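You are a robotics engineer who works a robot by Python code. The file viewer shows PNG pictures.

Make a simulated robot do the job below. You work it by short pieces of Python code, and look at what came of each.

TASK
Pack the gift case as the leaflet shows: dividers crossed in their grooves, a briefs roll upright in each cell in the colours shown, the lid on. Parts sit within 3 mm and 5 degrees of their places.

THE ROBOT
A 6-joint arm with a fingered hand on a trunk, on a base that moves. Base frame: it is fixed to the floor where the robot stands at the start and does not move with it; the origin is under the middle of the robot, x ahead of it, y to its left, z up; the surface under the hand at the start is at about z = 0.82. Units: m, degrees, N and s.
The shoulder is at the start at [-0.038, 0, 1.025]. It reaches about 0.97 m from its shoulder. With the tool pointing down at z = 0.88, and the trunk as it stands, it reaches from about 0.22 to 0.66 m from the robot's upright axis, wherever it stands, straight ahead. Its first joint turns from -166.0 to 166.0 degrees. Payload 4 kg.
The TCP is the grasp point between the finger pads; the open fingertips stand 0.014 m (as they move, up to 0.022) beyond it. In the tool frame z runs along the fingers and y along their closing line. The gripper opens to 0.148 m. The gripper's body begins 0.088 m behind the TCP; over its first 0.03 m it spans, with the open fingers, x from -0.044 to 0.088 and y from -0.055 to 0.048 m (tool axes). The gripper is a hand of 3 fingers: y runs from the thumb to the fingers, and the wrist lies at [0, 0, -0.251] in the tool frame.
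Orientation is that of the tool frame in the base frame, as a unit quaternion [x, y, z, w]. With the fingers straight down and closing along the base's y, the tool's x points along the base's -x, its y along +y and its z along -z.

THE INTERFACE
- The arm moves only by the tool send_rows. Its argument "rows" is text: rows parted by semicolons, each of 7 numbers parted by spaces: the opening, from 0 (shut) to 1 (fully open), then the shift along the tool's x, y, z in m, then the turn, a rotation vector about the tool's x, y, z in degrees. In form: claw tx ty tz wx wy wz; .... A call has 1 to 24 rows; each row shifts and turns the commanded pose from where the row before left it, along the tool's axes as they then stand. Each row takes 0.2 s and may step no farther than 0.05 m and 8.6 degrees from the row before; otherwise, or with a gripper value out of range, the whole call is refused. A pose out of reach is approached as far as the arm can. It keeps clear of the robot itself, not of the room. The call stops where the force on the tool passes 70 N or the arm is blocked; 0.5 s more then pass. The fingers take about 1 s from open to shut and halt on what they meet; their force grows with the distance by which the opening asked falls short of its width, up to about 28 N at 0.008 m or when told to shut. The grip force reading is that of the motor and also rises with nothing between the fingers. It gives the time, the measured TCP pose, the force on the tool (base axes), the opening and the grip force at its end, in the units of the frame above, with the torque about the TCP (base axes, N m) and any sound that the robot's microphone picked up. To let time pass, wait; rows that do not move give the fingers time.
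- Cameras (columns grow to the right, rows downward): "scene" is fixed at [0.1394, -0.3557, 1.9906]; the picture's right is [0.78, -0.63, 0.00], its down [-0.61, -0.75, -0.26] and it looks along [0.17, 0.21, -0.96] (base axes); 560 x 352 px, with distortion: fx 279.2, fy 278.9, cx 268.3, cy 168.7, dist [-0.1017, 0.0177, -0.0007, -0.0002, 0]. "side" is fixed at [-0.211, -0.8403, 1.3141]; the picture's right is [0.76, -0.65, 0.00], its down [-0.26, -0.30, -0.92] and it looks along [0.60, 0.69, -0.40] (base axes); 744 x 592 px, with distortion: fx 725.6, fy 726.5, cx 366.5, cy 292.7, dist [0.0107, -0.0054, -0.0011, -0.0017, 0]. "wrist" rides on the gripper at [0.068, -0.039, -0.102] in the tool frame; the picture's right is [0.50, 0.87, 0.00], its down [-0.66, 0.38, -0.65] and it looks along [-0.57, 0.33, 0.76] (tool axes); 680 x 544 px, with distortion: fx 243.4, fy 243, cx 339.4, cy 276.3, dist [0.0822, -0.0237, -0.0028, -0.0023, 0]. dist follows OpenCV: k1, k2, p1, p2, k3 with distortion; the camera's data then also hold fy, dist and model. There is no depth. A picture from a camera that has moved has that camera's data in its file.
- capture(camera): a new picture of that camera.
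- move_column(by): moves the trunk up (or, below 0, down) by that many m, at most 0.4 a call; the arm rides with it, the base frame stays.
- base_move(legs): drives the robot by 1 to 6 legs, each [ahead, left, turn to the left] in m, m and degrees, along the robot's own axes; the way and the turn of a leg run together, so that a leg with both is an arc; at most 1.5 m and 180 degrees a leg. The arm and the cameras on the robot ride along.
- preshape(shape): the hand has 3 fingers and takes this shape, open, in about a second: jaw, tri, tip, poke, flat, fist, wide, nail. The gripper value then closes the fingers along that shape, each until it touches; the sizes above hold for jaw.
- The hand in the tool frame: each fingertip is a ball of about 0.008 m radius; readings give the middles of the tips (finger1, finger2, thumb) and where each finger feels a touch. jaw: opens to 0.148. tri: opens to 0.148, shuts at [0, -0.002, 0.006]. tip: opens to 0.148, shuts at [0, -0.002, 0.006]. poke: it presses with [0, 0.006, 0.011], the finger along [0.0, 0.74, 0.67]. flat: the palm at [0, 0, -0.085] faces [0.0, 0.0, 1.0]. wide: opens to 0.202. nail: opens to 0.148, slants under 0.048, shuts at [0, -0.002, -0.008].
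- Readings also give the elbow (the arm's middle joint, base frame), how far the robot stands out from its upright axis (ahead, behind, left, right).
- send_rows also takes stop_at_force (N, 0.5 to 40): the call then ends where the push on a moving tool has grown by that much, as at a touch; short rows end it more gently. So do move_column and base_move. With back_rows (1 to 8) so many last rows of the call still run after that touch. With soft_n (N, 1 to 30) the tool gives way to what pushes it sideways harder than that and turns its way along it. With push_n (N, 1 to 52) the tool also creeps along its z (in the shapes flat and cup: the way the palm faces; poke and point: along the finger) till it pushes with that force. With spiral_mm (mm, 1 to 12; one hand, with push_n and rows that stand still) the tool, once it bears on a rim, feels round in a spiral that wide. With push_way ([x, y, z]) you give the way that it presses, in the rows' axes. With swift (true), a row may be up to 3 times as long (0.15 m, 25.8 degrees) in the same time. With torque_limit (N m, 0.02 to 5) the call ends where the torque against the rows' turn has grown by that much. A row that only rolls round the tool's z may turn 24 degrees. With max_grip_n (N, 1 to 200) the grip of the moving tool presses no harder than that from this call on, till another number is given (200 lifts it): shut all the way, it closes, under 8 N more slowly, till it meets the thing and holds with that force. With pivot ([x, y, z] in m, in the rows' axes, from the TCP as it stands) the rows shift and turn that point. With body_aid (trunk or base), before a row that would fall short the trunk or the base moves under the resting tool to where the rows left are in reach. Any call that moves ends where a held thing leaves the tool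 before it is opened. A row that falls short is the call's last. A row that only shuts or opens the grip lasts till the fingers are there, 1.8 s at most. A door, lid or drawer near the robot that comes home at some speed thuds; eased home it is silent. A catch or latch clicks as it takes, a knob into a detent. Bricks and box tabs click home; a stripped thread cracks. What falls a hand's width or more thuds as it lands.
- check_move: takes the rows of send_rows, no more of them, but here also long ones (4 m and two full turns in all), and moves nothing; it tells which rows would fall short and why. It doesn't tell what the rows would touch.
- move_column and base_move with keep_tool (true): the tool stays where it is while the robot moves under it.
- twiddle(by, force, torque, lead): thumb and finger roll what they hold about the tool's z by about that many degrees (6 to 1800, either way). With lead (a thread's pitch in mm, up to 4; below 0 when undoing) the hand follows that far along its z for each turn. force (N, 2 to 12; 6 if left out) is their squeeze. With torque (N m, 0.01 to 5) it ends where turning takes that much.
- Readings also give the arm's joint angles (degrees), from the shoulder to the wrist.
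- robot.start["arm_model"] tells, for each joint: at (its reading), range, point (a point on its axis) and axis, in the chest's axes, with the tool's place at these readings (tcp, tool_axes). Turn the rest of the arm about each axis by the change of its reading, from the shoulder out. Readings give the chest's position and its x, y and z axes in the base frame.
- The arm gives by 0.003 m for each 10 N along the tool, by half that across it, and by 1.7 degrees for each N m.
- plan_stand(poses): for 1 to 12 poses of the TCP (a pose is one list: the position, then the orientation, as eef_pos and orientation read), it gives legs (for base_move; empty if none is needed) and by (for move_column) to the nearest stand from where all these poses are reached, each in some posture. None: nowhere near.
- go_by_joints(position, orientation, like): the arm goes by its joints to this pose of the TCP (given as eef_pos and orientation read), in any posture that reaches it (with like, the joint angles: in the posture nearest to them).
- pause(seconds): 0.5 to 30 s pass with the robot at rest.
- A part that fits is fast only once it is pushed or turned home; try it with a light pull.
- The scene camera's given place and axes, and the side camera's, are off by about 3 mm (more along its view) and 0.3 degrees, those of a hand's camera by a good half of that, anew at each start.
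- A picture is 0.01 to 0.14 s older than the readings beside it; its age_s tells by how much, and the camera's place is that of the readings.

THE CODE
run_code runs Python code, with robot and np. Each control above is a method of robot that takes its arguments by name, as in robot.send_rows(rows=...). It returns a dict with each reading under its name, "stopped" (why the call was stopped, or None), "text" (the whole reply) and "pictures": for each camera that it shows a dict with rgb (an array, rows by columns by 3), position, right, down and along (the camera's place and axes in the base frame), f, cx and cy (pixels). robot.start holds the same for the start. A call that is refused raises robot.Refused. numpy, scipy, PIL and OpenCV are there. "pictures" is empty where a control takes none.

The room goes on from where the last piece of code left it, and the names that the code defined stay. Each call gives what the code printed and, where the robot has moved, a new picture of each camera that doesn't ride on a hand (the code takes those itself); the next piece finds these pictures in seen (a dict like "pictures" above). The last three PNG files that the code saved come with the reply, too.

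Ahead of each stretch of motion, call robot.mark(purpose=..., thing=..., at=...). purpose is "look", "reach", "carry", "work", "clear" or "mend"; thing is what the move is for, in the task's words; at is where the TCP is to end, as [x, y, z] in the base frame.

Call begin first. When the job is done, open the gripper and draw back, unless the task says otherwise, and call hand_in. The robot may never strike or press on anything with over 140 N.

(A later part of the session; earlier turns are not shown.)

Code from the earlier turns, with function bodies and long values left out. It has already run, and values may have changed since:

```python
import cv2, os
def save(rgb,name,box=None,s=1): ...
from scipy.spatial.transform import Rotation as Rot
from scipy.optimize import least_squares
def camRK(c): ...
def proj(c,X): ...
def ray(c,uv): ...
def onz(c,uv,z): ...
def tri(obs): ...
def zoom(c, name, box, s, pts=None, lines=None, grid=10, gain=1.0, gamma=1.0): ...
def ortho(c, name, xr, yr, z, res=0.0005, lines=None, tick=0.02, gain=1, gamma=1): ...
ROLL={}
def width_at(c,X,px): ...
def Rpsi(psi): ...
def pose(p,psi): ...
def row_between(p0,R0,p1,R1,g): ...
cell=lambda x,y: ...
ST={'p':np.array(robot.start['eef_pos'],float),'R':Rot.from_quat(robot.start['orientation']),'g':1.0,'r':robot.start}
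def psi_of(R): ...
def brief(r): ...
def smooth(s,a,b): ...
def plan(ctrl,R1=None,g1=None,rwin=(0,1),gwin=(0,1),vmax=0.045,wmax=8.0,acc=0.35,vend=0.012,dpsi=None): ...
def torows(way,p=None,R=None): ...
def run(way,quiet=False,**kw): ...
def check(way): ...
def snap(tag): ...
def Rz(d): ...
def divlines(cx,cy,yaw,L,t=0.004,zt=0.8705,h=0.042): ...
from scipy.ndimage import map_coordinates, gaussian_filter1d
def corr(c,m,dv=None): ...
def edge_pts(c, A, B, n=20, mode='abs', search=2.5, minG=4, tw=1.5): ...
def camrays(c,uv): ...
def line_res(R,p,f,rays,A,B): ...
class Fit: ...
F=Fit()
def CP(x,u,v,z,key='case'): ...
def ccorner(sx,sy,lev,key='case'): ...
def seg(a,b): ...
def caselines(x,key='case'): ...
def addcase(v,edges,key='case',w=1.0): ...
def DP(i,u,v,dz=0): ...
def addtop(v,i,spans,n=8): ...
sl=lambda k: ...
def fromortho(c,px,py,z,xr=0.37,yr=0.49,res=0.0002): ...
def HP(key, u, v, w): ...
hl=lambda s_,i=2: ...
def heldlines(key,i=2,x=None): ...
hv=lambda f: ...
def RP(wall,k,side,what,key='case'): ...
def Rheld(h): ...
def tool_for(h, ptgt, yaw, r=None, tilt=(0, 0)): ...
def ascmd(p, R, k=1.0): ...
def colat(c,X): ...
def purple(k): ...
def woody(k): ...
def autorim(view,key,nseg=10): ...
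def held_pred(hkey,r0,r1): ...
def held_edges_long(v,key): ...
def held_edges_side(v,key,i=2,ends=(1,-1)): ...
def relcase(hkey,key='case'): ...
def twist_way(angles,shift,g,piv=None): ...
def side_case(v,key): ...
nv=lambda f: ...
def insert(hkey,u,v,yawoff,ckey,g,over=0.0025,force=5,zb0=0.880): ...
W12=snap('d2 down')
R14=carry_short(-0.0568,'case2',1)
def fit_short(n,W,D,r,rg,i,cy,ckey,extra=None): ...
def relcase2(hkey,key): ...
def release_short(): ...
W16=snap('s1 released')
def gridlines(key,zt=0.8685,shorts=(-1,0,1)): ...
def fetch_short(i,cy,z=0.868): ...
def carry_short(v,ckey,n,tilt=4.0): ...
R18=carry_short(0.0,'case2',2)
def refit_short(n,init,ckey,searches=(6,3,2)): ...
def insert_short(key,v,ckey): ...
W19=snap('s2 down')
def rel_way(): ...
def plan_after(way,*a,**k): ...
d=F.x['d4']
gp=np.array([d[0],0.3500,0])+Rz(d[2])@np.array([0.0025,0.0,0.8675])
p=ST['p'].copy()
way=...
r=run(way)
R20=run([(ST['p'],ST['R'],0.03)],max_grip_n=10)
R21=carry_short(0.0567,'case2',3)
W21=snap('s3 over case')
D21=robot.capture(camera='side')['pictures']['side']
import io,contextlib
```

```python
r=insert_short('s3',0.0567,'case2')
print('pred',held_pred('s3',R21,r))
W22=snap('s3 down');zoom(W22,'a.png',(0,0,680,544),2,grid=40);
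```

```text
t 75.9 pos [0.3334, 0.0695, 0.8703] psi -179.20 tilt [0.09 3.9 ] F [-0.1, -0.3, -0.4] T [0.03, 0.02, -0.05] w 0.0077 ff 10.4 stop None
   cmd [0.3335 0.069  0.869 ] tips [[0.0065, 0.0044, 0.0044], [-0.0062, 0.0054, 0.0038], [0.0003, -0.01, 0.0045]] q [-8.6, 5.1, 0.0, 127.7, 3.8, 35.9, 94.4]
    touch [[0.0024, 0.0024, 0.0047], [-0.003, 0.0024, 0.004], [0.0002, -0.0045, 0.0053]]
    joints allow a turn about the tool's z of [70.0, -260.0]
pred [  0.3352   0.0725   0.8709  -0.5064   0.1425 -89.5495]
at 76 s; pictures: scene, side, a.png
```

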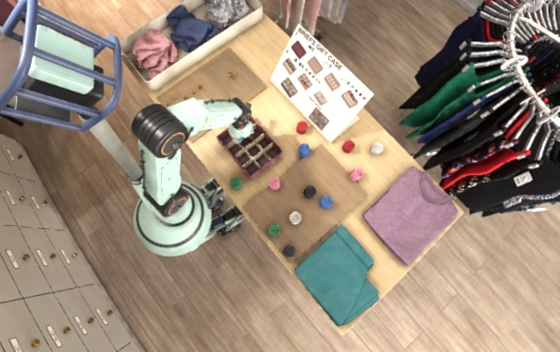

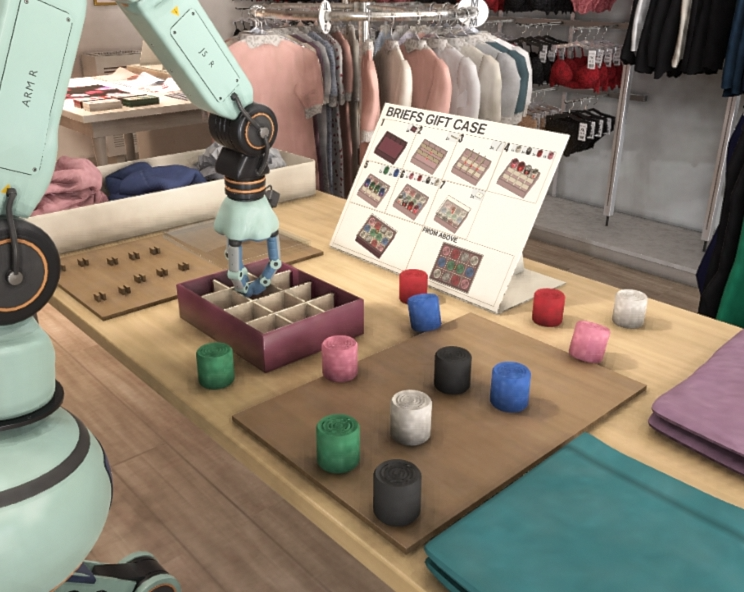

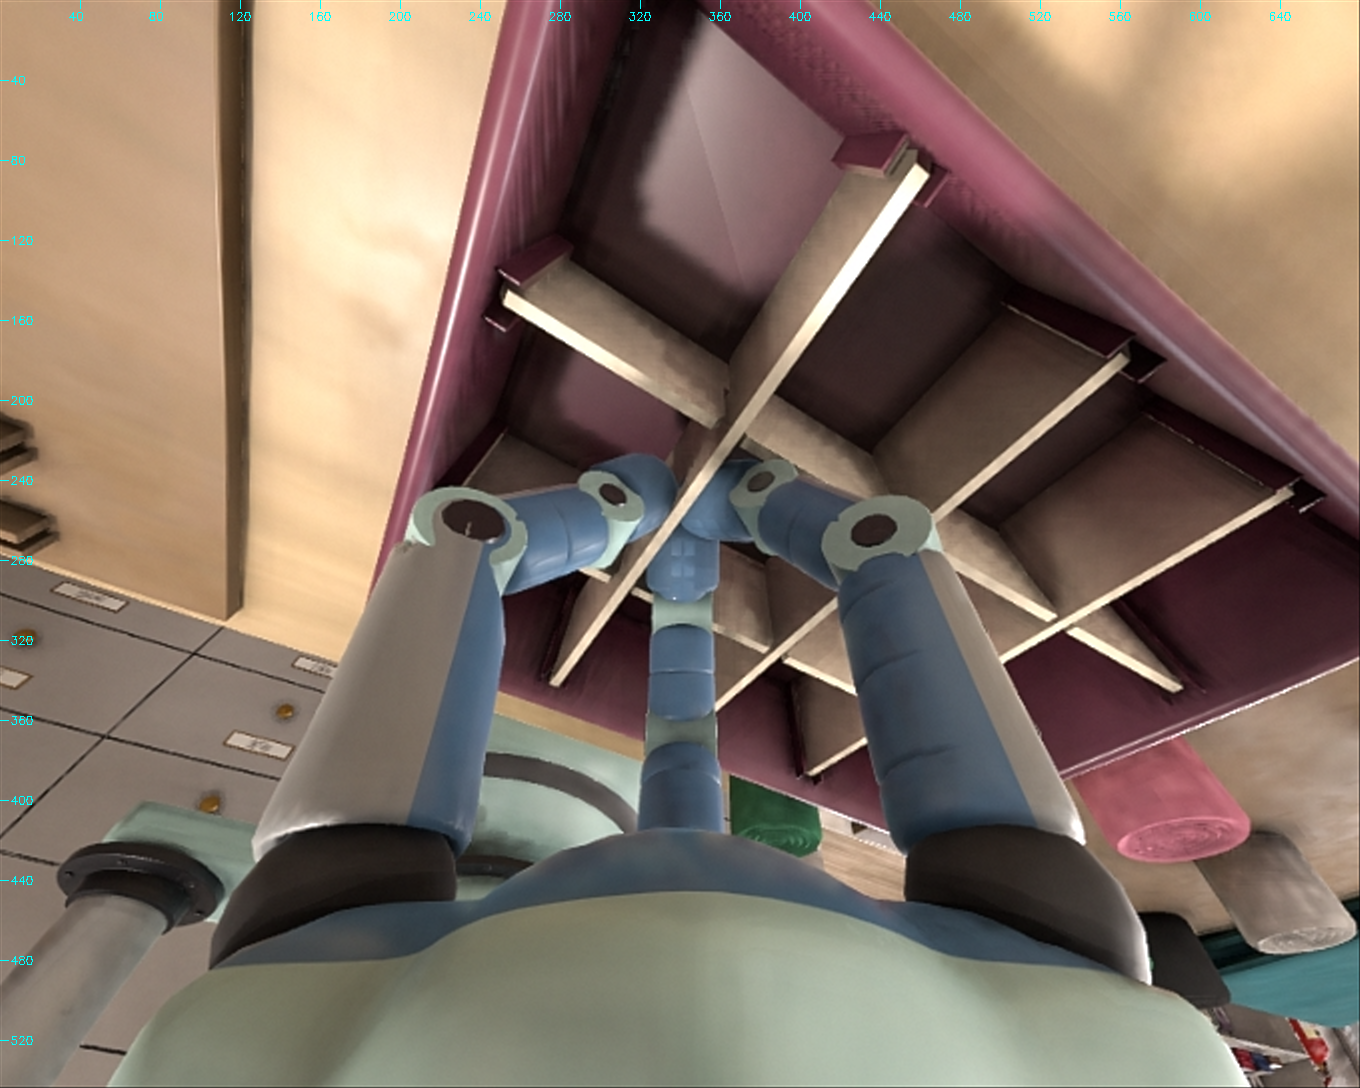

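```python
from scipy.spatial import ConvexHull
def cyl_axis(q): 
    a=np.array([np.tan(np.radians(q[3])),np.tan(np.radians(q[4])),1.]);return a/np.linalg.norm(a)
def cyl_pts(q,R,H,n=48,ch=0.0015):
    # q: top centre xyz, lean x, lean y (deg)
    a=cyl_axis(q);e1=np.cross([0,1,0],a);e1/=np.linalg.norm(e1);e2=np.cross(a,e1);t=np.linspace(0,2*np.pi,n,endpoint=False)
    ring=np.outer(np.cos(t),e1)+np.outer(np.sin(t),e2)
    return np.vstack([q[:3]+ring*r_-a*h for r_,h in((R-ch,0),(R,ch),(R,H-ch),(R-ch,H))])
def norm_img(c,X):
    R,K,d,p=camRK(c);Y=(X-p)@R.T;return Y[:,:2]/Y[:,2:]
def sil_measure(c,q,R,H,search,col=None,n=60,okfn=None):
    X=cyl_pts(q,R,H);v=q[:3]-c['position']
    if v@c['along']/np.linalg.norm(v)<0.5: return np.zeros((0,2))
    h=ConvexHull(norm_img(c,X)).vertices;Xh=X[np.r_[h,h[0]]];uv=proj(c,Xh);L=np.r_[0,np.cumsum(np.linalg.norm(np.diff(uv,axis=0),axis=1))]
    img=np.asarray(c['rgb']).astype(np.float32);out=[];ss=np.arange(-search-3,search+3.01,0.25);cen=uv.mean(0)
    for s_ in (np.arange(n)+0.5)/n*L[-1]:
        f=lambda s:np.array([np.interp(s%L[-1],L,uv[:,k]) for k in(0,1)])
        p=f(s_);T=f(s_+1)-f(s_-1);T/=np.linalg.norm(T);N=np.array([-T[1],T[0]]);N*=np.sign(N@(p-cen))
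        if not(6<p[0]<img.shape[1]-7 and 6<p[1]<img.shape[0]-7): continue
        pts=p+ss[:,None,None]*N+np.linspace(-1,1,3)[None,:,None]*T
        pr=np.stack([map_coordinates(img[...,k],[pts[...,1],pts[...,0]],order=1,mode='nearest').mean(1) for k in range(3)],1)
        g=np.linalg.norm(gaussian_filter1d(pr,2.0,axis=0,order=1),axis=1)*4/1.732
        ok=np.where(np.abs(ss)<=search)[0];i=ok[np.argmax(g[ok])]
        if g[i]<4 or i in(ok[0],ok[-1]): continue
        if col is not None and not(iscol(pr[max(i-10,0)],col) and not iscol(pr[min(i+10,len(ss)-1)],col)): continue
        e=p+N*(ss[i]+0.125*(g[i-1]-g[i+1])/(g[i-1]-2*g[i]+g[i+1]))
        if okfn is None or okfn(e): out.append(e)
    return np.array(out).reshape(-1,2)
def iscol(k,col):
    r,g,b=k+1;m=max(r,g,b);s=(m-min(r,g,b))/m
    if col=='green': return g>1.1*r and g>1.03*b and s>0.2
    if col=='blue': return b>1.25*g and b>1.5*r
    if col=='red': return r>1.9*g and r>1.8*b
    if col=='pink': return r>1.15*g and b>0.97*g and r>70
    if col=='black': return m<85 and s<0.3
    if col=='white': return s<0.24 and m>70
def sil_res(c,q,R,H,nrm):
    P2=norm_img(c,cyl_pts(q,R,H));E=ConvexHull(P2).equations
    return c['f']*(nrm@E[:,:2].T+E[:,2]).max(1)
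def tonorm(c,uv):
    r=camrays(c,uv);return r[:,:2]/r[:,2:]
HAND=np.zeros((544,680),np.uint8)
for poly in([(100,485),(125,415),(150,330),(160,230),(225,225),(290,208),(420,208),(515,230),(530,300),(585,470),(640,544),(40,544)],):
    cv2.fillPoly(HAND,[np.array(poly,np.int32)],1)
for poly in([(272,305),(318,305),(318,410),(240,440),(240,380)],[(364,305),(408,305),(440,420),(364,408)]): cv2.fillPoly(HAND,[np.array(poly,np.int32)],0)
okw=lambda e:not HAND[int(e[1]),int(e[0])]
RD=[0.0235,0.046]
CAMS={'D0':F.cam('D0'),'S0':F.cam('S0')}
for k in('W0','W3','W4','W11','Ws1','Ws2','Ws3'): CAMS[k]=F.cam(k)
Q={k:np.r_[ROLL[k],0,0] for k in ROLL}
Q['blue1'][4]=10;Q['pink2'][3]=10
onmat={'pink1','black1','blue2','white1','green2','black2'}
def meas_all(search):
    M={}
    for k in Q:
        for v,c in CAMS.items():
            uv=sil_measure(c,Q[k],*RD,search*(0.7 if v=='S0' else 1),k[:-1],n=24 if v=='S0' else 50,okfn=okw if v[0]=='W' else None)
            if len(uv)>=8: M[k,v]=(uv,tonorm(c,uv))
    return M
rob=lambda r:np.sign(r)*np.sqrt(np.log1p(r*r)+1e-30)
def fit_roll(k,M,free_tilt):
    def f(z):
        q=Q[k]+z*[1e-3,1e-3,1e-3,1,1]
        r=np.concatenate([sil_res(CAMS[v],q,*RD,M[kk,v][1])/0.6 for kk,v in M if kk==k])
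        return np.r_[rob(r),q[3:5]/(15 if free_tilt else 0.3)]
    o=least_squares(f,np.zeros(5),diff_step=None,x_scale=1,jac='3-point');Q[k]=Q[k]+o.x*[1e-3,1e-3,1e-3,1,1]
for s_ in(4,2.5):
    M=meas_all(s_)
    for k in Q: fit_roll(k,M,k in('blue1','pink2'))
for k in Q: print(k,Q[k],{v:(len(M[kk,v][0]),round(float(np.median(sil_res(CAMS[v],Q[k],*RD,M[kk,v][1]))),2)) for kk,v in M if kk==k})
def rolllines(q):
    X=cyl_pts(q,*RD,n=24);return [np.vstack([X[24:48],X[24:25]]),np.vstack([X[48:72],X[48:49]])]
zoom(CAMS['D0'],'a.png',(180,260,680,540),3,lines=sum([rolllines(Q[k]) for k in Q],[]),grid=20);
```

```text
green1 [ 0.1865 -0.078   0.8643  0.0223  0.1095] {'D0': (49, 0.11), 'S0': (23, -0.38), 'W3': (31, -0.28), 'W4': (47, -0.11), 'W11': (35, -0.4), 'Ws1': (12, 0.41), 'Ws3': (26, -0.75)}
pink1 [ 0.3136 -0.1803  0.8721  0.0611 -0.0528] {'D0': (35, -0.11), 'S0': (24, -0.48), 'W11': (9, 0.08), 'Ws3': (21, 0.08)}
red1 [ 0.5691 -0.0605  0.8645 -0.021   0.0158] {'D0': (37, -0.0), 'S0': (24, -0.27), 'W0': (29, -0.23)}
blue1 [ 0.5048 -0.1424  0.8683 -2.2121 14.5327] {'D0': (49, 0.08), 'S0': (24, -0.33), 'W0': (50, -0.15), 'W3': (25, -0.13), 'W4': (26, -0.03), 'W11': (44, -0.15)}
black1 [ 0.4026 -0.3008  0.8729  0.0865  0.1211] {'D0': (47, -0.13), 'S0': (24, 0.18), 'W3': (16, 0.18), 'W4': (15, 0.17), 'W11': (34, -0.08), 'Ws1': (19, -0.03), 'Ws2': (9, -0.13)}
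blue2 [ 0.4255 -0.3753  0.873   0.0239  0.0973] {'D0': (50, -0.15), 'S0': (23, 0.02), 'W3': (16, -0.02), 'W4': (20, 0.15), 'W11': (9, -0.29)}
white1 [ 0.2864 -0.3428  0.8729  0.1448 -0.0432] {'D0': (42, -0.05), 'S0': (18, 0.59), 'Ws1': (20, 0.07), 'Ws2': (26, 0.09), 'Ws3': (28, -0.91)}
green2 [ 0.1922 -0.3277  0.8731  0.0675  0.107 ] {'D0': (48, -0.18), 'S0': (24, -0.67), 'W3': (50, -0.08), 'W4': (50, -0.26), 'W11': (29, -0.14)}
black2 [ 0.1845 -0.4286  0.873   0.2468  0.0522] {'D0': (45, -0.05), 'S0': (23, 0.34), 'W3': (32, -0.02), 'W4': (33, 0.25), 'W11': (18, -0.21), 'Ws3': (11, 0.81)}
red2 [ 0.6694 -0.2561  0.8649 -0.0114 -0.0688] {'D0': (50, -0.19), 'S0': (20, 0.14), 'W0': (42, -0.15), 'W3': (33, -0.09), 'W4': (8, -0.24), 'W11': (28, -0.09)}
pink2 [ 0.6121 -0.3691  0.8703 15.7044  0.9283] {'D0': (46, -0.08), 'S0': (15, 0.05)}
white2 [ 0.7558 -0.3434  0.8658 -0.1021 -0.0694] {'D0': (45, 0.17), 'S0': (14, 0.1)}
at 76 s; pictures: a.png
```

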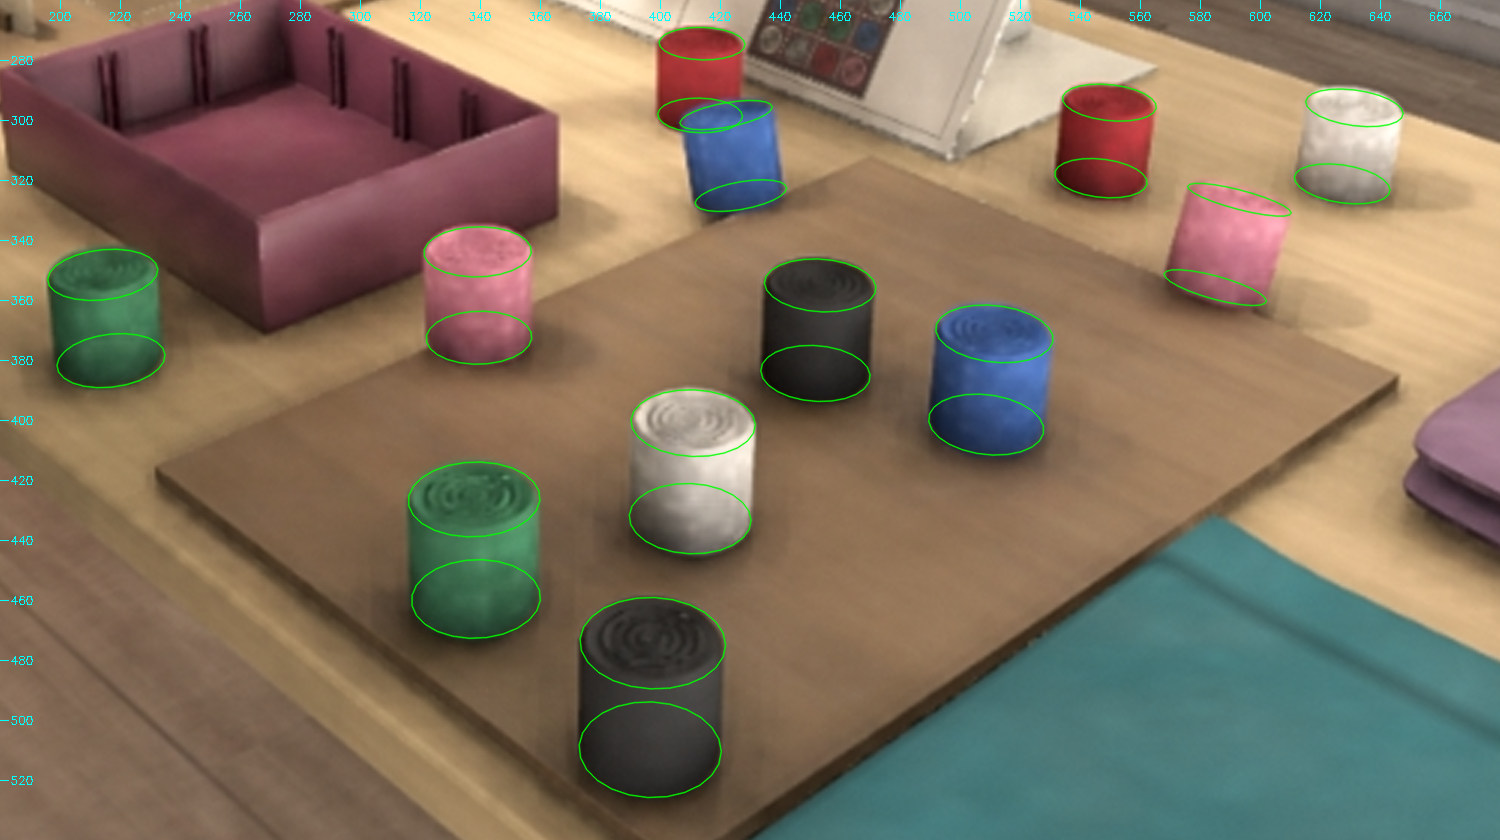

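```python
GO=0.46
def grasp_pose(k,psi,d=0.0075):
    q=Q[k];a=cyl_axis(q)
    T=Rot.from_rotvec(np.cross([0,0,1],a)/max(np.linalg.norm(np.cross([0,0,1],a)),1e-9)*np.arccos(a[2])) if np.hypot(*q[3:5])>2 else Rot.identity()
    a=T.apply([0,0,1]);return q[:3]-a*(d-0.0055),T*Rpsi(psi),a
gp,R,a=grasp_pose('pink1',-105);p=ST['p'].copy()
way=plan_after(rel_way(),[[p[0],p[1]-0.01,0.935],gp+a*0.075+[0,0.01,0],gp+a*0.04,gp],R,GO,rwin=(0.02,0.8),gwin=(0.05,0.6),vmax=0.045,acc=0.3)
assert check(way)
robot.mark(purpose='reach',thing='pink roll',at=list(gp))
r=run(way)
W23=snap('around pink1');zoom(W23,'a.png',(0,0,680,544),2,grid=40)
assert not r['stopped'] and np.linalg.norm(r['contact_force'])<3 and np.linalg.norm(np.array(r['eef_pos'])-gp)<0.004
r=run([(ST['p'],ST['R'],0.0)],max_grip_n=8)
W24=snap('grip pink1');zoom(W24,'b.png',(200,120,480,380),4,grid=20)
```

```text
19 rows: every row is in reach
t 80.2 pos [0.3137, -0.1794, 0.8694] psi -104.95 tilt [-0.14  0.18] F [0.1, 0.3, -0.1] T [-0.03, -0.01, -0.02] w 0.0679 ff 0.0 stop None
   cmd [ 0.3136 -0.1803  0.8701] tips [[0.0364, 0.0208, 0.0058], [-0.036, 0.0204, 0.006], [-0.0005, -0.0425, 0.0061]] q [28.9, 8.5, 0.0, 123.8, 8.6, 38.7, -20.2]
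    joints allow a turn about the tool's z of [190.0, -150.0]
t 81.9 pos [0.3139, -0.1795, 0.8696] psi -104.95 tilt [-0.14  0.18] F [0.5, 0.1, -0.2] T [0.0, 0.01, 0.02] w 0.0426 ff 8.2 stop None
   cmd [ 0.3136 -0.1803  0.8701] tips [[0.0247, 0.0141, 0.0051], [-0.0242, 0.0143, 0.0061], [-0.0001, -0.0299, 0.0063]] q [28.9, 8.5, 0.0, 123.8, 8.6, 38.6, -20.1]
    mean force [0.02, -0.17, -0.03]
    touch [[0.02, 0.0109, 0.0055], [-0.0199, 0.0109, 0.006], [0.0, -0.0237, 0.0065]]
    joints allow a turn about the tool's z of [190.0, -150.0]
at 82 s; pictures: scene, side, a.png, b.png
```

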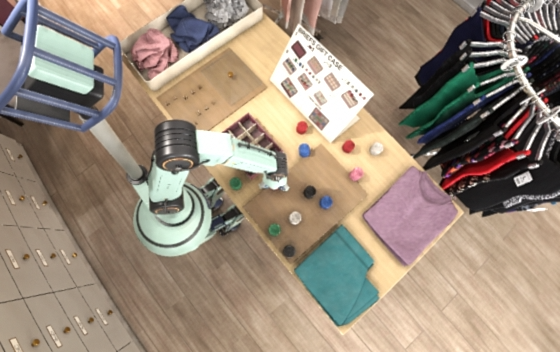

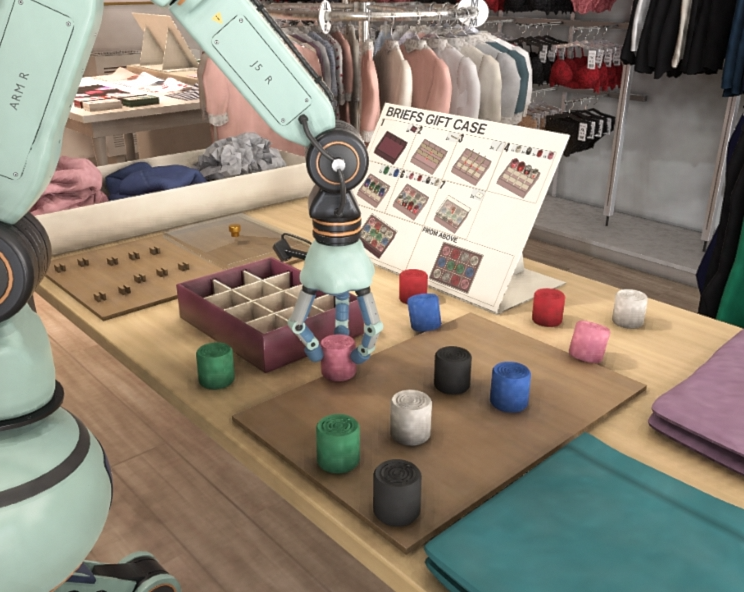

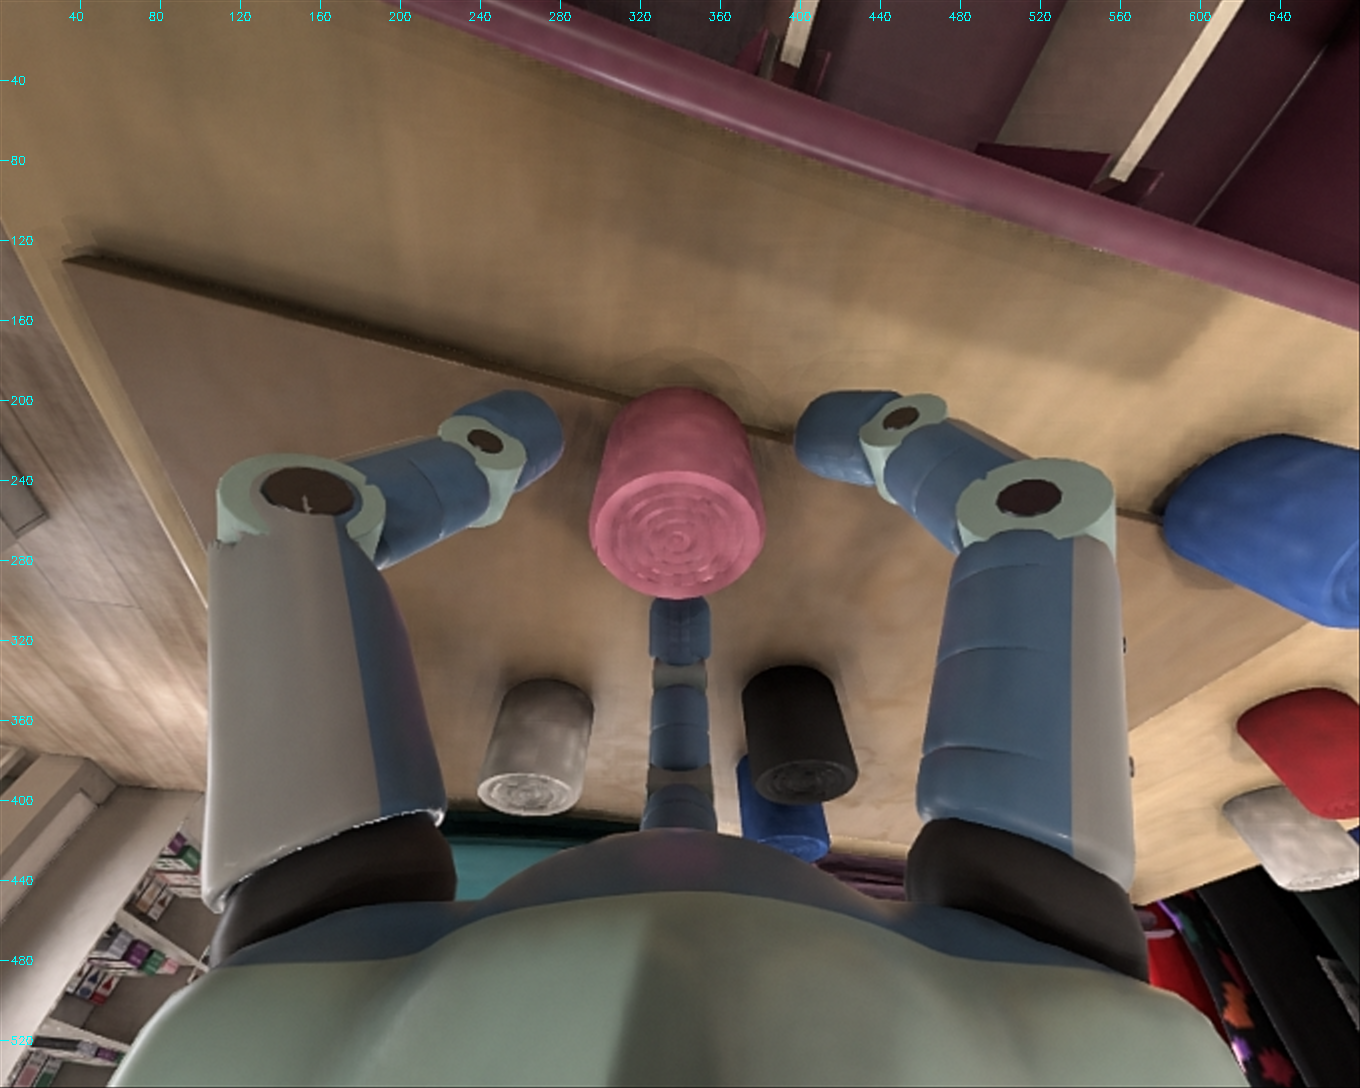

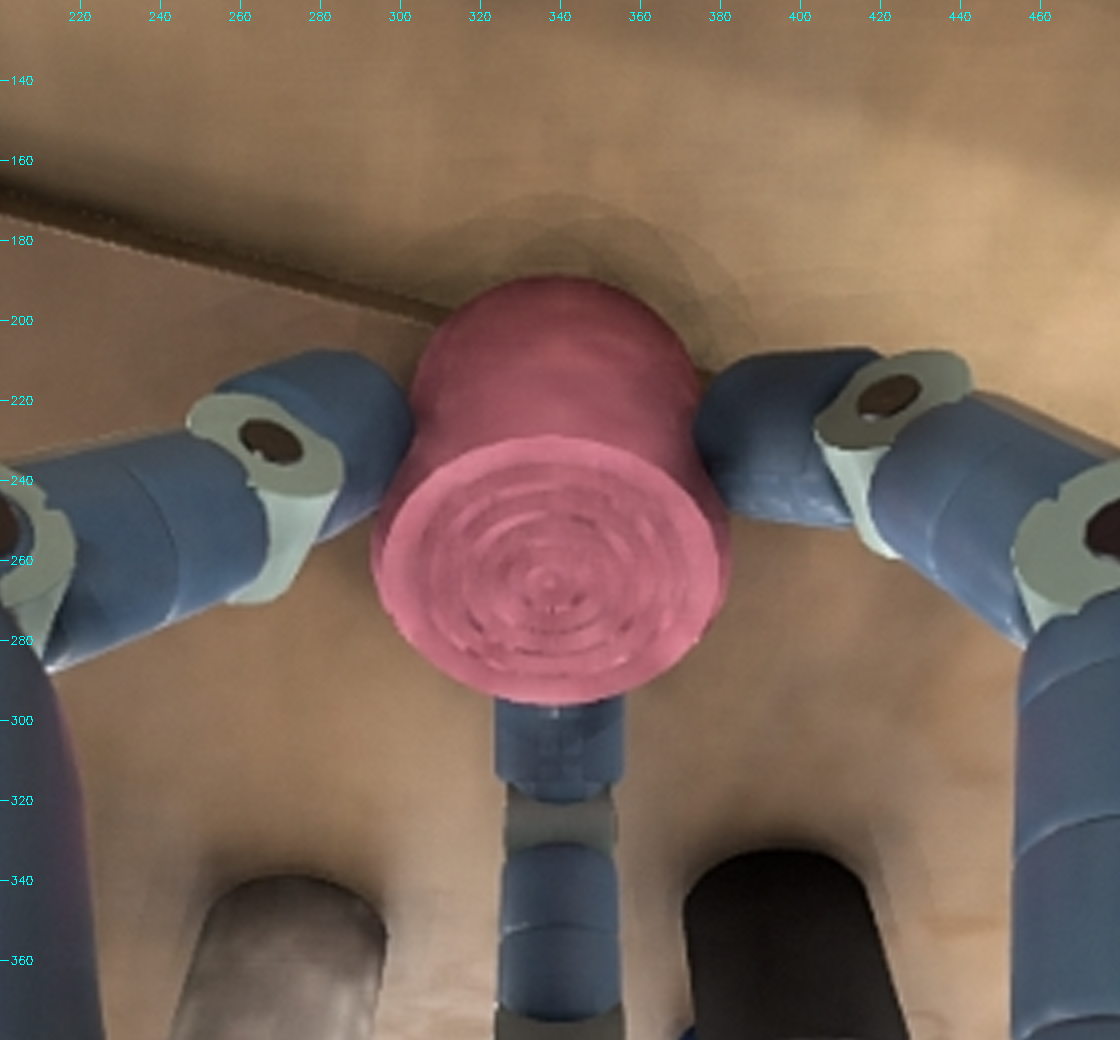

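```python
CK='case2'
def cellp(row,col,z,key=None): # row 0 far .. 2 near, col 0 left .. 3 right
    return CP(F.x,(1-row)*0.0567,(1.5-col)*0.0567,z,key or CK)
def carry_roll(name,row,col,psi,lift=None,zh=0.930,zmid=0.955,off=(0,0,0)):
    tg=cellp(row,col,zh)+off;p=ST['p'].copy();a=-ST['R'].apply([0,0,1]) if lift is None else lift
    robot.mark(purpose='carry',thing=name+' roll',at=[tg[0],tg[1],0.888])
    way=plan([p+a*0.03,[p[0]+a[0]*0.04,p[1]+a[1]*0.04,zmid],[tg[0],tg[1],zmid+0.005],tg],Rpsi(psi),0.0,rwin=(0.1,0.85),vmax=0.045,acc=0.25)
    assert check(way)
    return run(way)
def fit_held_roll(W,D,r,col,name='a.png'):
    c=corr(W,F.x['wm']);d=corr(D,F.x['dm']);p=np.array(r['eef_pos']);R=Rot.from_quat(r['orientation'])
    a=-R.apply([0,0,1]);q=np.r_[p+a*0.002,np.degrees(a[:2])]
    for s_ in(5,3,2):
        M=[(cam,sil_measure(cam,q,*RD,s_*k,col,n=70)) for cam,k in((c,1),(d,0.6))]
        M=[(cam,uv,tonorm(cam,uv)) for cam,uv in M if len(uv)>5]
        def f(z):
            qq=q+z*[1e-3,1e-3,1e-3,1,1]
            return np.r_[rob(np.concatenate([sil_res(cam,qq,*RD,nm)/0.6 for cam,uv,nm in M])),(qq[3:5]-np.degrees(a[:2]))/4,(R.inv().apply(qq[:3]-p)-[0,0,-0.002])/[0.002,0.002,0.004]]
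        q=q+least_squares(f,np.zeros(5),jac='3-point').x*[1e-3,1e-3,1e-3,1,1]
    print('held roll',q,'in tool',R.inv().apply(q[:3]-p),[(len(uv),round(float(np.std(sil_res(cam,q,*RD,nm))),2)) for cam,uv,nm in M])
    if name: zoom(c,name,(130,60,560,400),3,lines=rolllines(q)+gridlines(CK),grid=20)
    return q
r=carry_roll('pink',0,0,-105);R25=r
W25=snap('pink1 over cell');D25=robot.capture(camera='side')['pictures']['side']
q=fit_held_roll(W25,D25,r,'pink');print('cell',cellp(0,0,0))
```

```text
13 rows: every row is in reach
t 85.0 pos [0.3887, 0.1033, 0.9288] psi -104.95 tilt [ 0.16 -0.02] F [0.0, 0.6, -0.1] T [-0.02, 0.03, -0.01] w 0.0426 ff 7.8 stop None
   cmd [0.3896 0.1014 0.93  ] tips [[0.0243, 0.0132, 0.0052], [-0.0242, 0.0143, 0.0061], [-0.0001, -0.0299, 0.0063]] q [-14.9, 6.9, 0.0, 112.1, -3.7, 50.4, 32.0]
    touch [[0.0201, 0.0111, 0.0047], [-0.0191, 0.01, 0.0058], [0.0009, -0.0248, 0.0061]]
    joints allow a turn about the tool's z of [140.0, -200.0]
held roll [ 0.3878  0.1046  0.9314 -2.0571  2.8639] in tool [ 0.0011 -0.0012 -0.0026] [(48, 0.65), (46, 0.55)]
cell [0.3896 0.1014 0.    ]
at 85 s; pictures: scene, side, a.png
```

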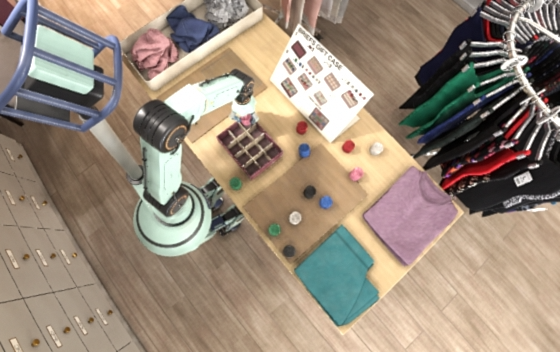

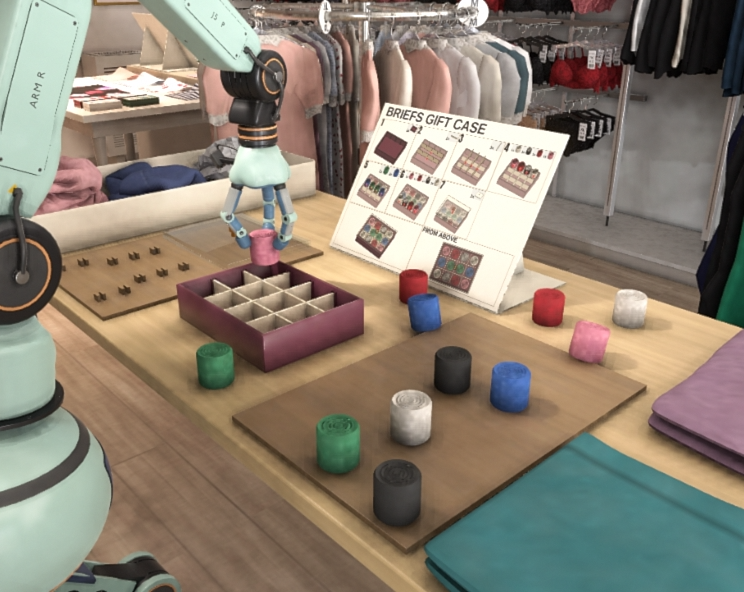

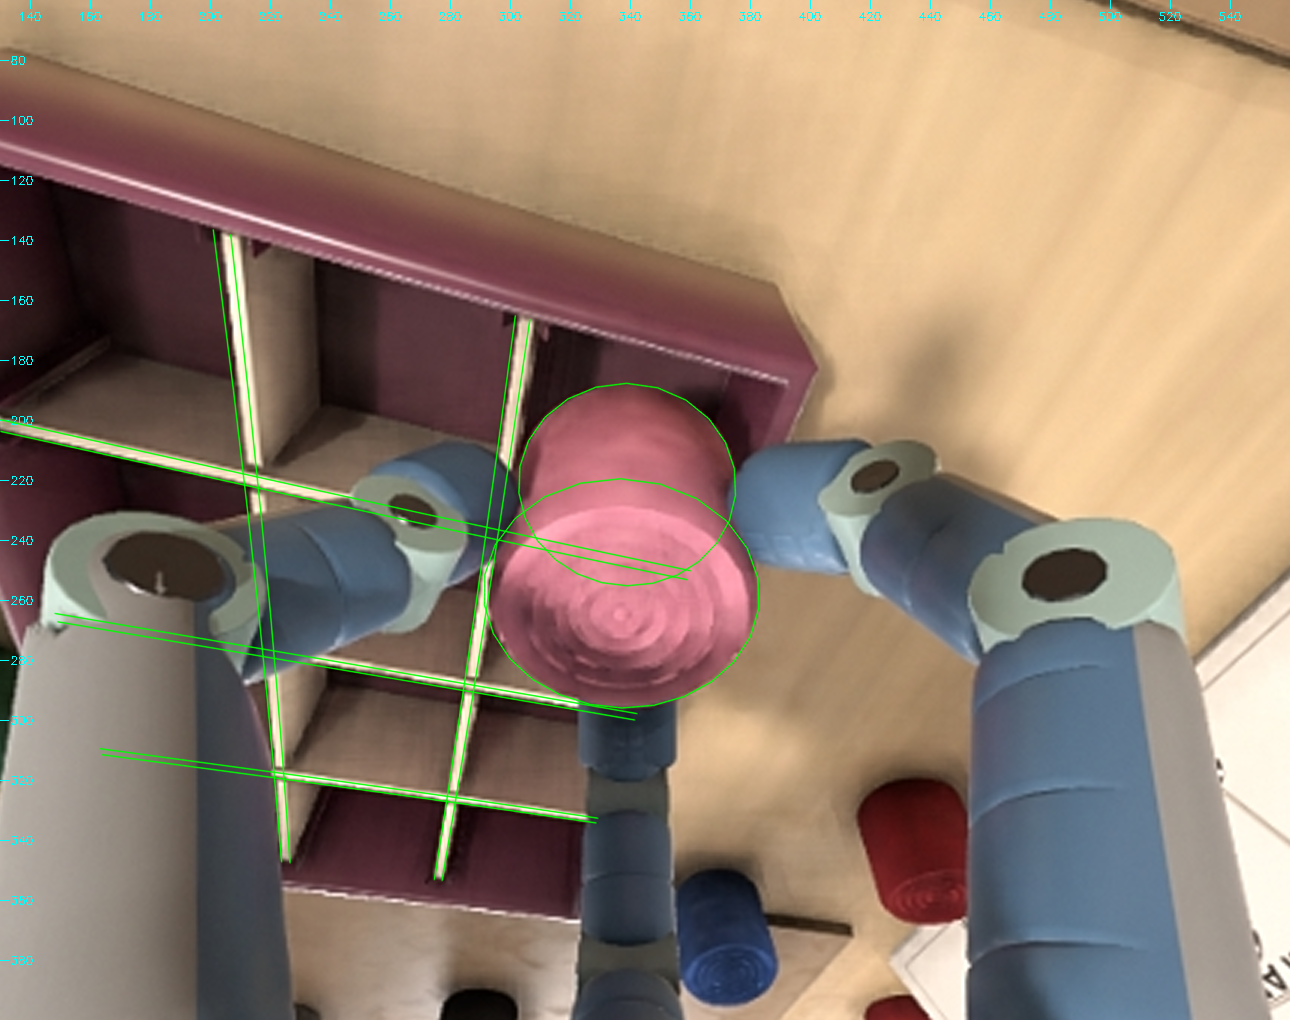

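```python
RD=[0.0235,0.046,0.003]
def cyl_pts(q,R,H,ch=0.003,n=48):
    a=cyl_axis(q);e1=np.cross([0,1,0],a);e1/=np.linalg.norm(e1);e2=np.cross(a,e1);t=np.linspace(0,2*np.pi,n,endpoint=False)
    ring=np.outer(np.cos(t),e1)+np.outer(np.sin(t),e2);k=0.293*ch
    return np.vstack([q[:3]+ring*r_-a*h for r_,h in((R-ch,0),(R,ch),(R,H-ch),(R-ch,H),(R-k,k),(R-k,H-k))])
_sm=sil_measure
def sil_res(c,q,R,H,ch,nrm):
    P2=norm_img(c,cyl_pts(q,R,H,ch));E=ConvexHull(P2).equations
    return c['f']*(nrm@E[:,:2].T+E[:,2]).max(1)
def sil_measure(c,q,R,H,ch,search,col=None,n=60,okfn=None): return _sm(c,q,R,H,search,col,n,okfn)
CAMS['W23']=corr(W23,F.x['wm']);CAMS['W12']=corr(W12,F.x['wm']);CAMS['W16']=corr(W16,F.x['wm'])
ks=['pink1','green1','black1','white1','green2','red1']
for s_ in(4,2.5):
    M={}
    for k in ks:
        for v,c in CAMS.items():
            if v=='S0': continue
            uv=sil_measure(c,Q[k],*RD,s_,k[:-1],n=50,okfn=okw if v[0]=='W' and not(v=='W23' and k=='pink1') else None)
            if len(uv)>=8: M[k,v]=(uv,tonorm(c,uv))
    def f(z):
        rd=np.array(RD)+z[:3]*1e-3
        return rob(np.concatenate([sil_res(CAMS[v],Q[k]+np.r_[z[3+3*ks.index(k):6+3*ks.index(k)]*1e-3,0,0],*rd,M[k,v][1])/0.6 for k,v in M]))
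    o=least_squares(f,np.zeros(3+3*len(ks)),jac='3-point');RD=list(np.array(RD)+o.x[:3]*1e-3)
    for i,k in enumerate(ks): Q[k]=Q[k]+np.r_[o.x[3+3*i:6+3*i]*1e-3,0,0]
print(RD)
for k in ks: print(k,Q[k],{v:(len(M[kk,v][0]),round(float(np.median(sil_res(CAMS[v],Q[k],*RD,M[kk,v][1]))),2),round(float(np.std(sil_res(CAMS[v],Q[k],*RD,M[kk,v][1]))),2)) for kk,v in M if kk==k})
q=fit_held_roll(W25,D25,R25,'pink')
zoom(CAMS['W23'],'b.png',(230,160,450,420),4,lines=rolllines(Q['pink1'])+rolllines(Q['black1'])+rolllines(Q['white1']),grid=20);
```

```text
[np.float64(0.023338549557469897), np.float64(0.04907484202178626), np.float64(0.004695199358985956)]
pink1 [ 0.3132 -0.1815  0.8744  0.0611 -0.0528] {'D0': (35, -0.21, 0.94), 'W11': (8, -0.23, 0.19), 'Ws3': (17, 0.48, 1.03), 'W23': (44, -0.05, 0.43), 'W12': (11, -0.43, 0.26)}
green1 [ 0.1864 -0.0779  0.8657  0.0223  0.1095] {'D0': (50, 0.14, 0.59), 'W3': (32, 0.04, 0.49), 'W4': (47, 0.35, 0.46), 'W11': (34, -0.31, 0.24), 'Ws1': (12, 0.35, 0.55), 'Ws3': (26, -0.35, 0.62), 'W12': (34, 0.92, 0.9), 'W16': (30, -0.09, 0.3)}
black1 [ 0.4026 -0.3003  0.8745  0.0865  0.1211] {'D0': (48, -0.01, 0.35), 'W3': (15, 0.05, 1.06), 'W4': (15, 0.2, 0.24), 'W11': (34, -0.01, 0.14), 'Ws1': (19, 0.2, 0.26), 'Ws2': (10, 0.11, 0.11), 'W23': (34, 0.15, 0.38)}
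white1 [ 0.2868 -0.3428  0.8744  0.1448 -0.0432] {'D0': (41, -0.14, 0.56), 'Ws1': (20, -0.13, 0.54), 'Ws2': (27, -0.03, 0.45), 'Ws3': (27, -0.66, 0.94), 'W23': (20, 0.21, 0.28), 'W16': (21, 0.39, 0.5)}
green2 [ 0.1922 -0.3275  0.8743  0.0675  0.107 ] {'D0': (48, -0.11, 0.59), 'W3': (50, -0.01, 0.18), 'W4': (49, 0.01, 0.59), 'W11': (29, -0.09, 0.17), 'W12': (40, 0.06, 0.74)}
red1 [ 0.5685 -0.0602  0.8658 -0.021   0.0158] {'D0': (36, -0.02, 0.44), 'W0': (29, -0.1, 0.68)}
held roll [ 0.388   0.1046  0.9334 -1.4299  1.5668] in tool [ 0.0011 -0.001  -0.0046] [(42, 0.34), (49, 0.3)]
at 85 s; pictures: a.png, b.png
```

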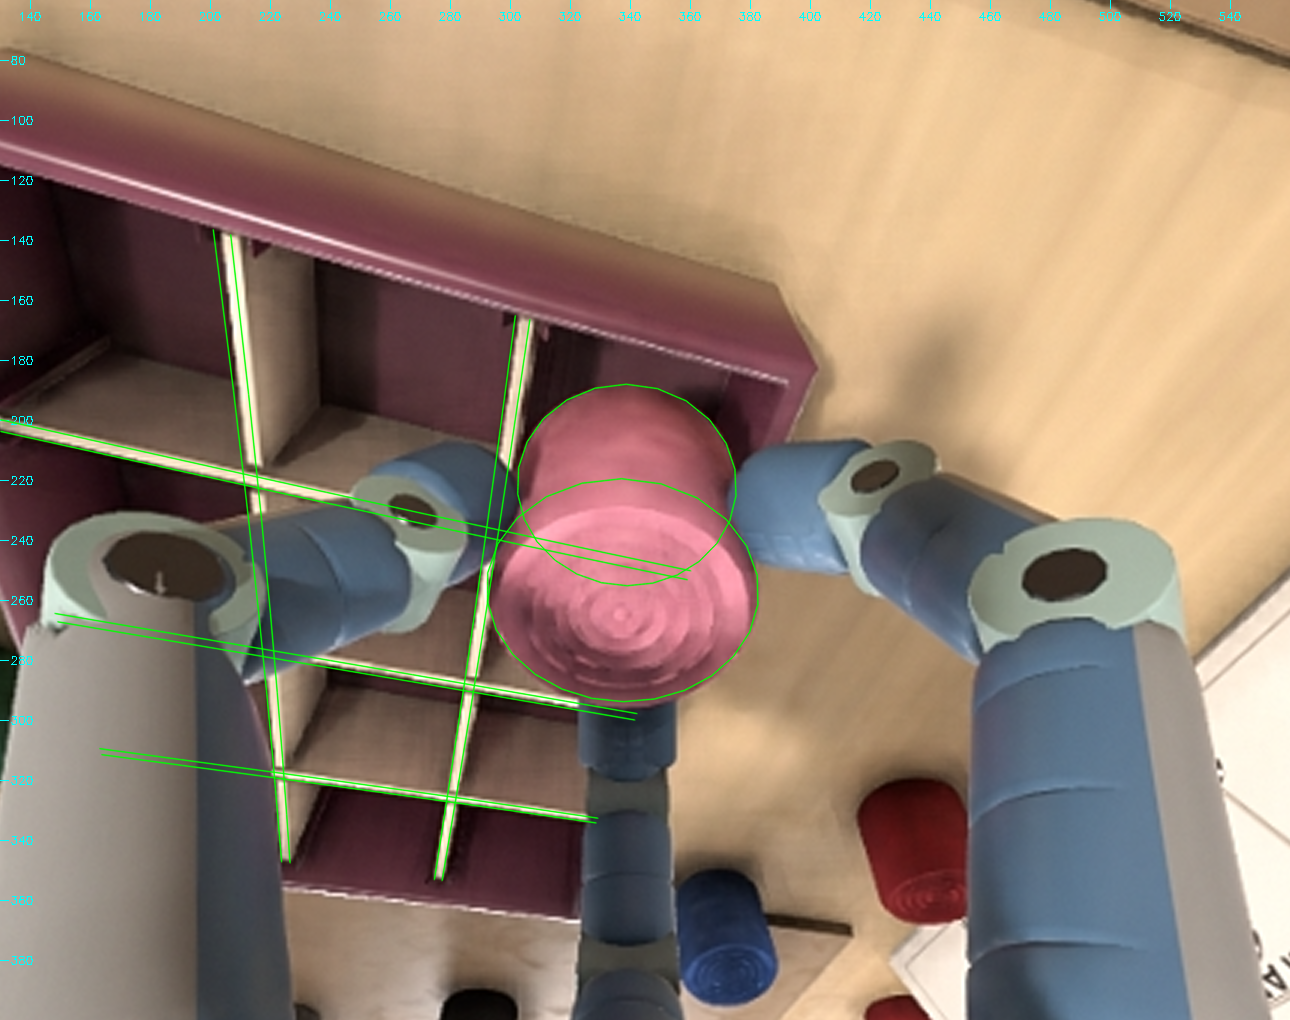

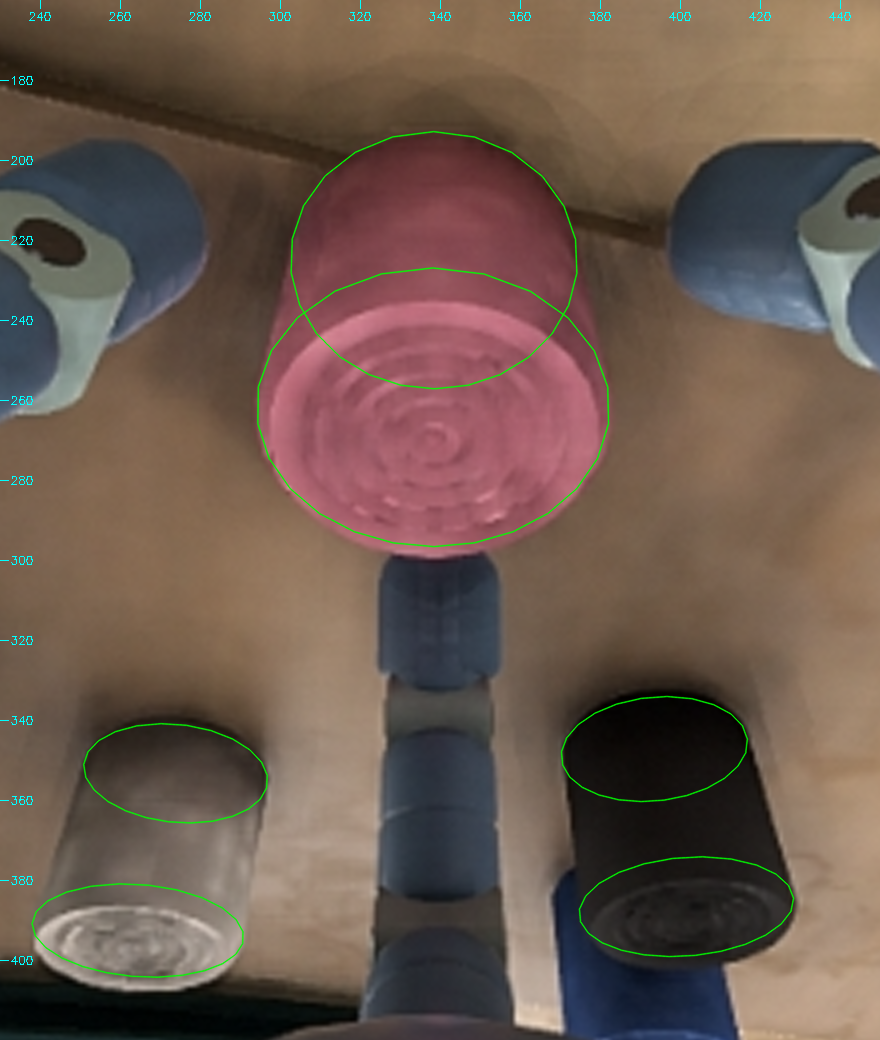

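```python
def fit_grid(W,key=None,zt=0.8685,sig=(0.0015,0.0015,0.15),show=False):
    key=key or CK;c=corr(W,F.x['wm']);x0=F.x[key].copy();x=x0.copy();R,K,d,p=camRK(c)
    segs=[]
    for u in(-0.02835,0.02835):
        for j in range(4): segs.append(((u,(j-2)*0.0567+0.008),(u,(j-1)*0.0567-0.008)))
    for k in(-1,0,1):
        for j in range(3): segs.append((((j-1.5)*0.0567+0.008,k*0.0567),((j-0.5)*0.0567-0.008,k*0.0567)))
    Pt=lambda x,a:np.array([x[0],x[1],0])+Rz(x[2])@np.array([a[0],a[1],zt])
    img=np.asarray(W['rgb'])
    for s_ in(4,2.5):
        obs=[]
        for a,b in segs:
            A,B=Pt(x,a),Pt(x,b);dirn=np.cross([0,0,1],B-A);dirn/=np.linalg.norm(dirn)
            if ((A+B)/2-p)@R[2]/np.linalg.norm((A+B)/2-p)<0.55: continue
            for e in(-1,1):
                uv=edge_pts(c,A+e*0.00155*dirn,B+e*0.00155*dirn,6,tuple(-e*dirn),s_,minG=6)
                uv=np.array([u for u in uv if okw(u) and np.hypot((u[0]-339)/50,(u[1]-243)/62)>1]).reshape(-1,2)
                if len(uv)>=3: obs.append((a,b,e*0.00155*dirn,camrays(c,uv)))
        if not obs: print('no grid');return x0
        f=lambda z:np.r_[rob(np.concatenate([line_res(R,p,K[0,0],ry,Pt(x0+z*sig,a)+o,Pt(x0+z*sig,b)+o) for a,b,o,ry in obs])/0.5),z]
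        o=least_squares(f,(x-x0)/sig,jac='3-point');x=x0+o.x*sig
    print('grid',x,'d',np.round(x-x0,4),'n',len(obs),'res %.2f'%np.median(np.abs(o.fun[:-3])*0.5))
    return x
def lower_roll(q,xc,row,col,zend):
    cell=np.array([xc[0],xc[1],0])+Rz(xc[2])@np.array([(1-row)*0.0567,(1.5-col)*0.0567,0])
    mid=q[:3]-cyl_axis(q)*RD[1]*0.55;e=(cell-mid)*[1,1,0];print('correction',e)
    assert np.linalg.norm(e)<0.007
    dz=ST['r']['eef_pos'][2]-ST['p'][2];p=ST['p']+e;z0=p[2];z1=zend-dz
    way=[(np.r_[p[:2],z0+(z1-z0)*s],ST['R'],0.0) for s in(0.06,0.2,0.42,0.66,0.85,0.96,1.0)]
    return run(way)
xc=fit_grid(W25)
r=lower_roll(q,xc,0,0,0.8895)
W26=snap('pink1 down');D26=robot.capture(camera='side')['pictures']['side']
q2=fit_held_roll(W26,D26,r,'pink');xc=fit_grid(W26)
```

```text
grid [0.3347 0.016  0.5711] d [ 0.0007  0.0004 -0.1793] n 12 res 0.21
correction [ 0.0019 -0.0022 -0.    ]
t 86.8 pos [0.3897, 0.0985, 0.89] psi -104.95 tilt [ 0.16 -0.02] F [0.2, 0.3, -0.5] T [0.0, 0.02, 0.03] w 0.0435 ff 7.9 stop None
   cmd [0.3915 0.0991 0.8907] tips [[0.0253, 0.0141, 0.005], [-0.0242, 0.0143, 0.0061], [0.001, -0.0307, 0.0055]] q [-14.0, 10.5, 0.0, 114.4, -3.8, 44.5, 31.5]
    touch [[0.0198, 0.0104, 0.0057], [-0.0202, 0.0115, 0.0059], [0.0, -0.0236, 0.0048]]
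    joints allow a turn about the tool's z of [140.0, -200.0]
held roll [ 0.39    0.1002  0.8952 -0.4778 -0.0893] in tool [ 0.0018 -0.0001 -0.0052] [(33, 0.88), (30, 0.25)]
grid [0.3346 0.0163 0.5605] d [ 0.0006  0.0007 -0.1899] n 12 res 0.24
at 87 s; pictures: scene, side, a.png
```

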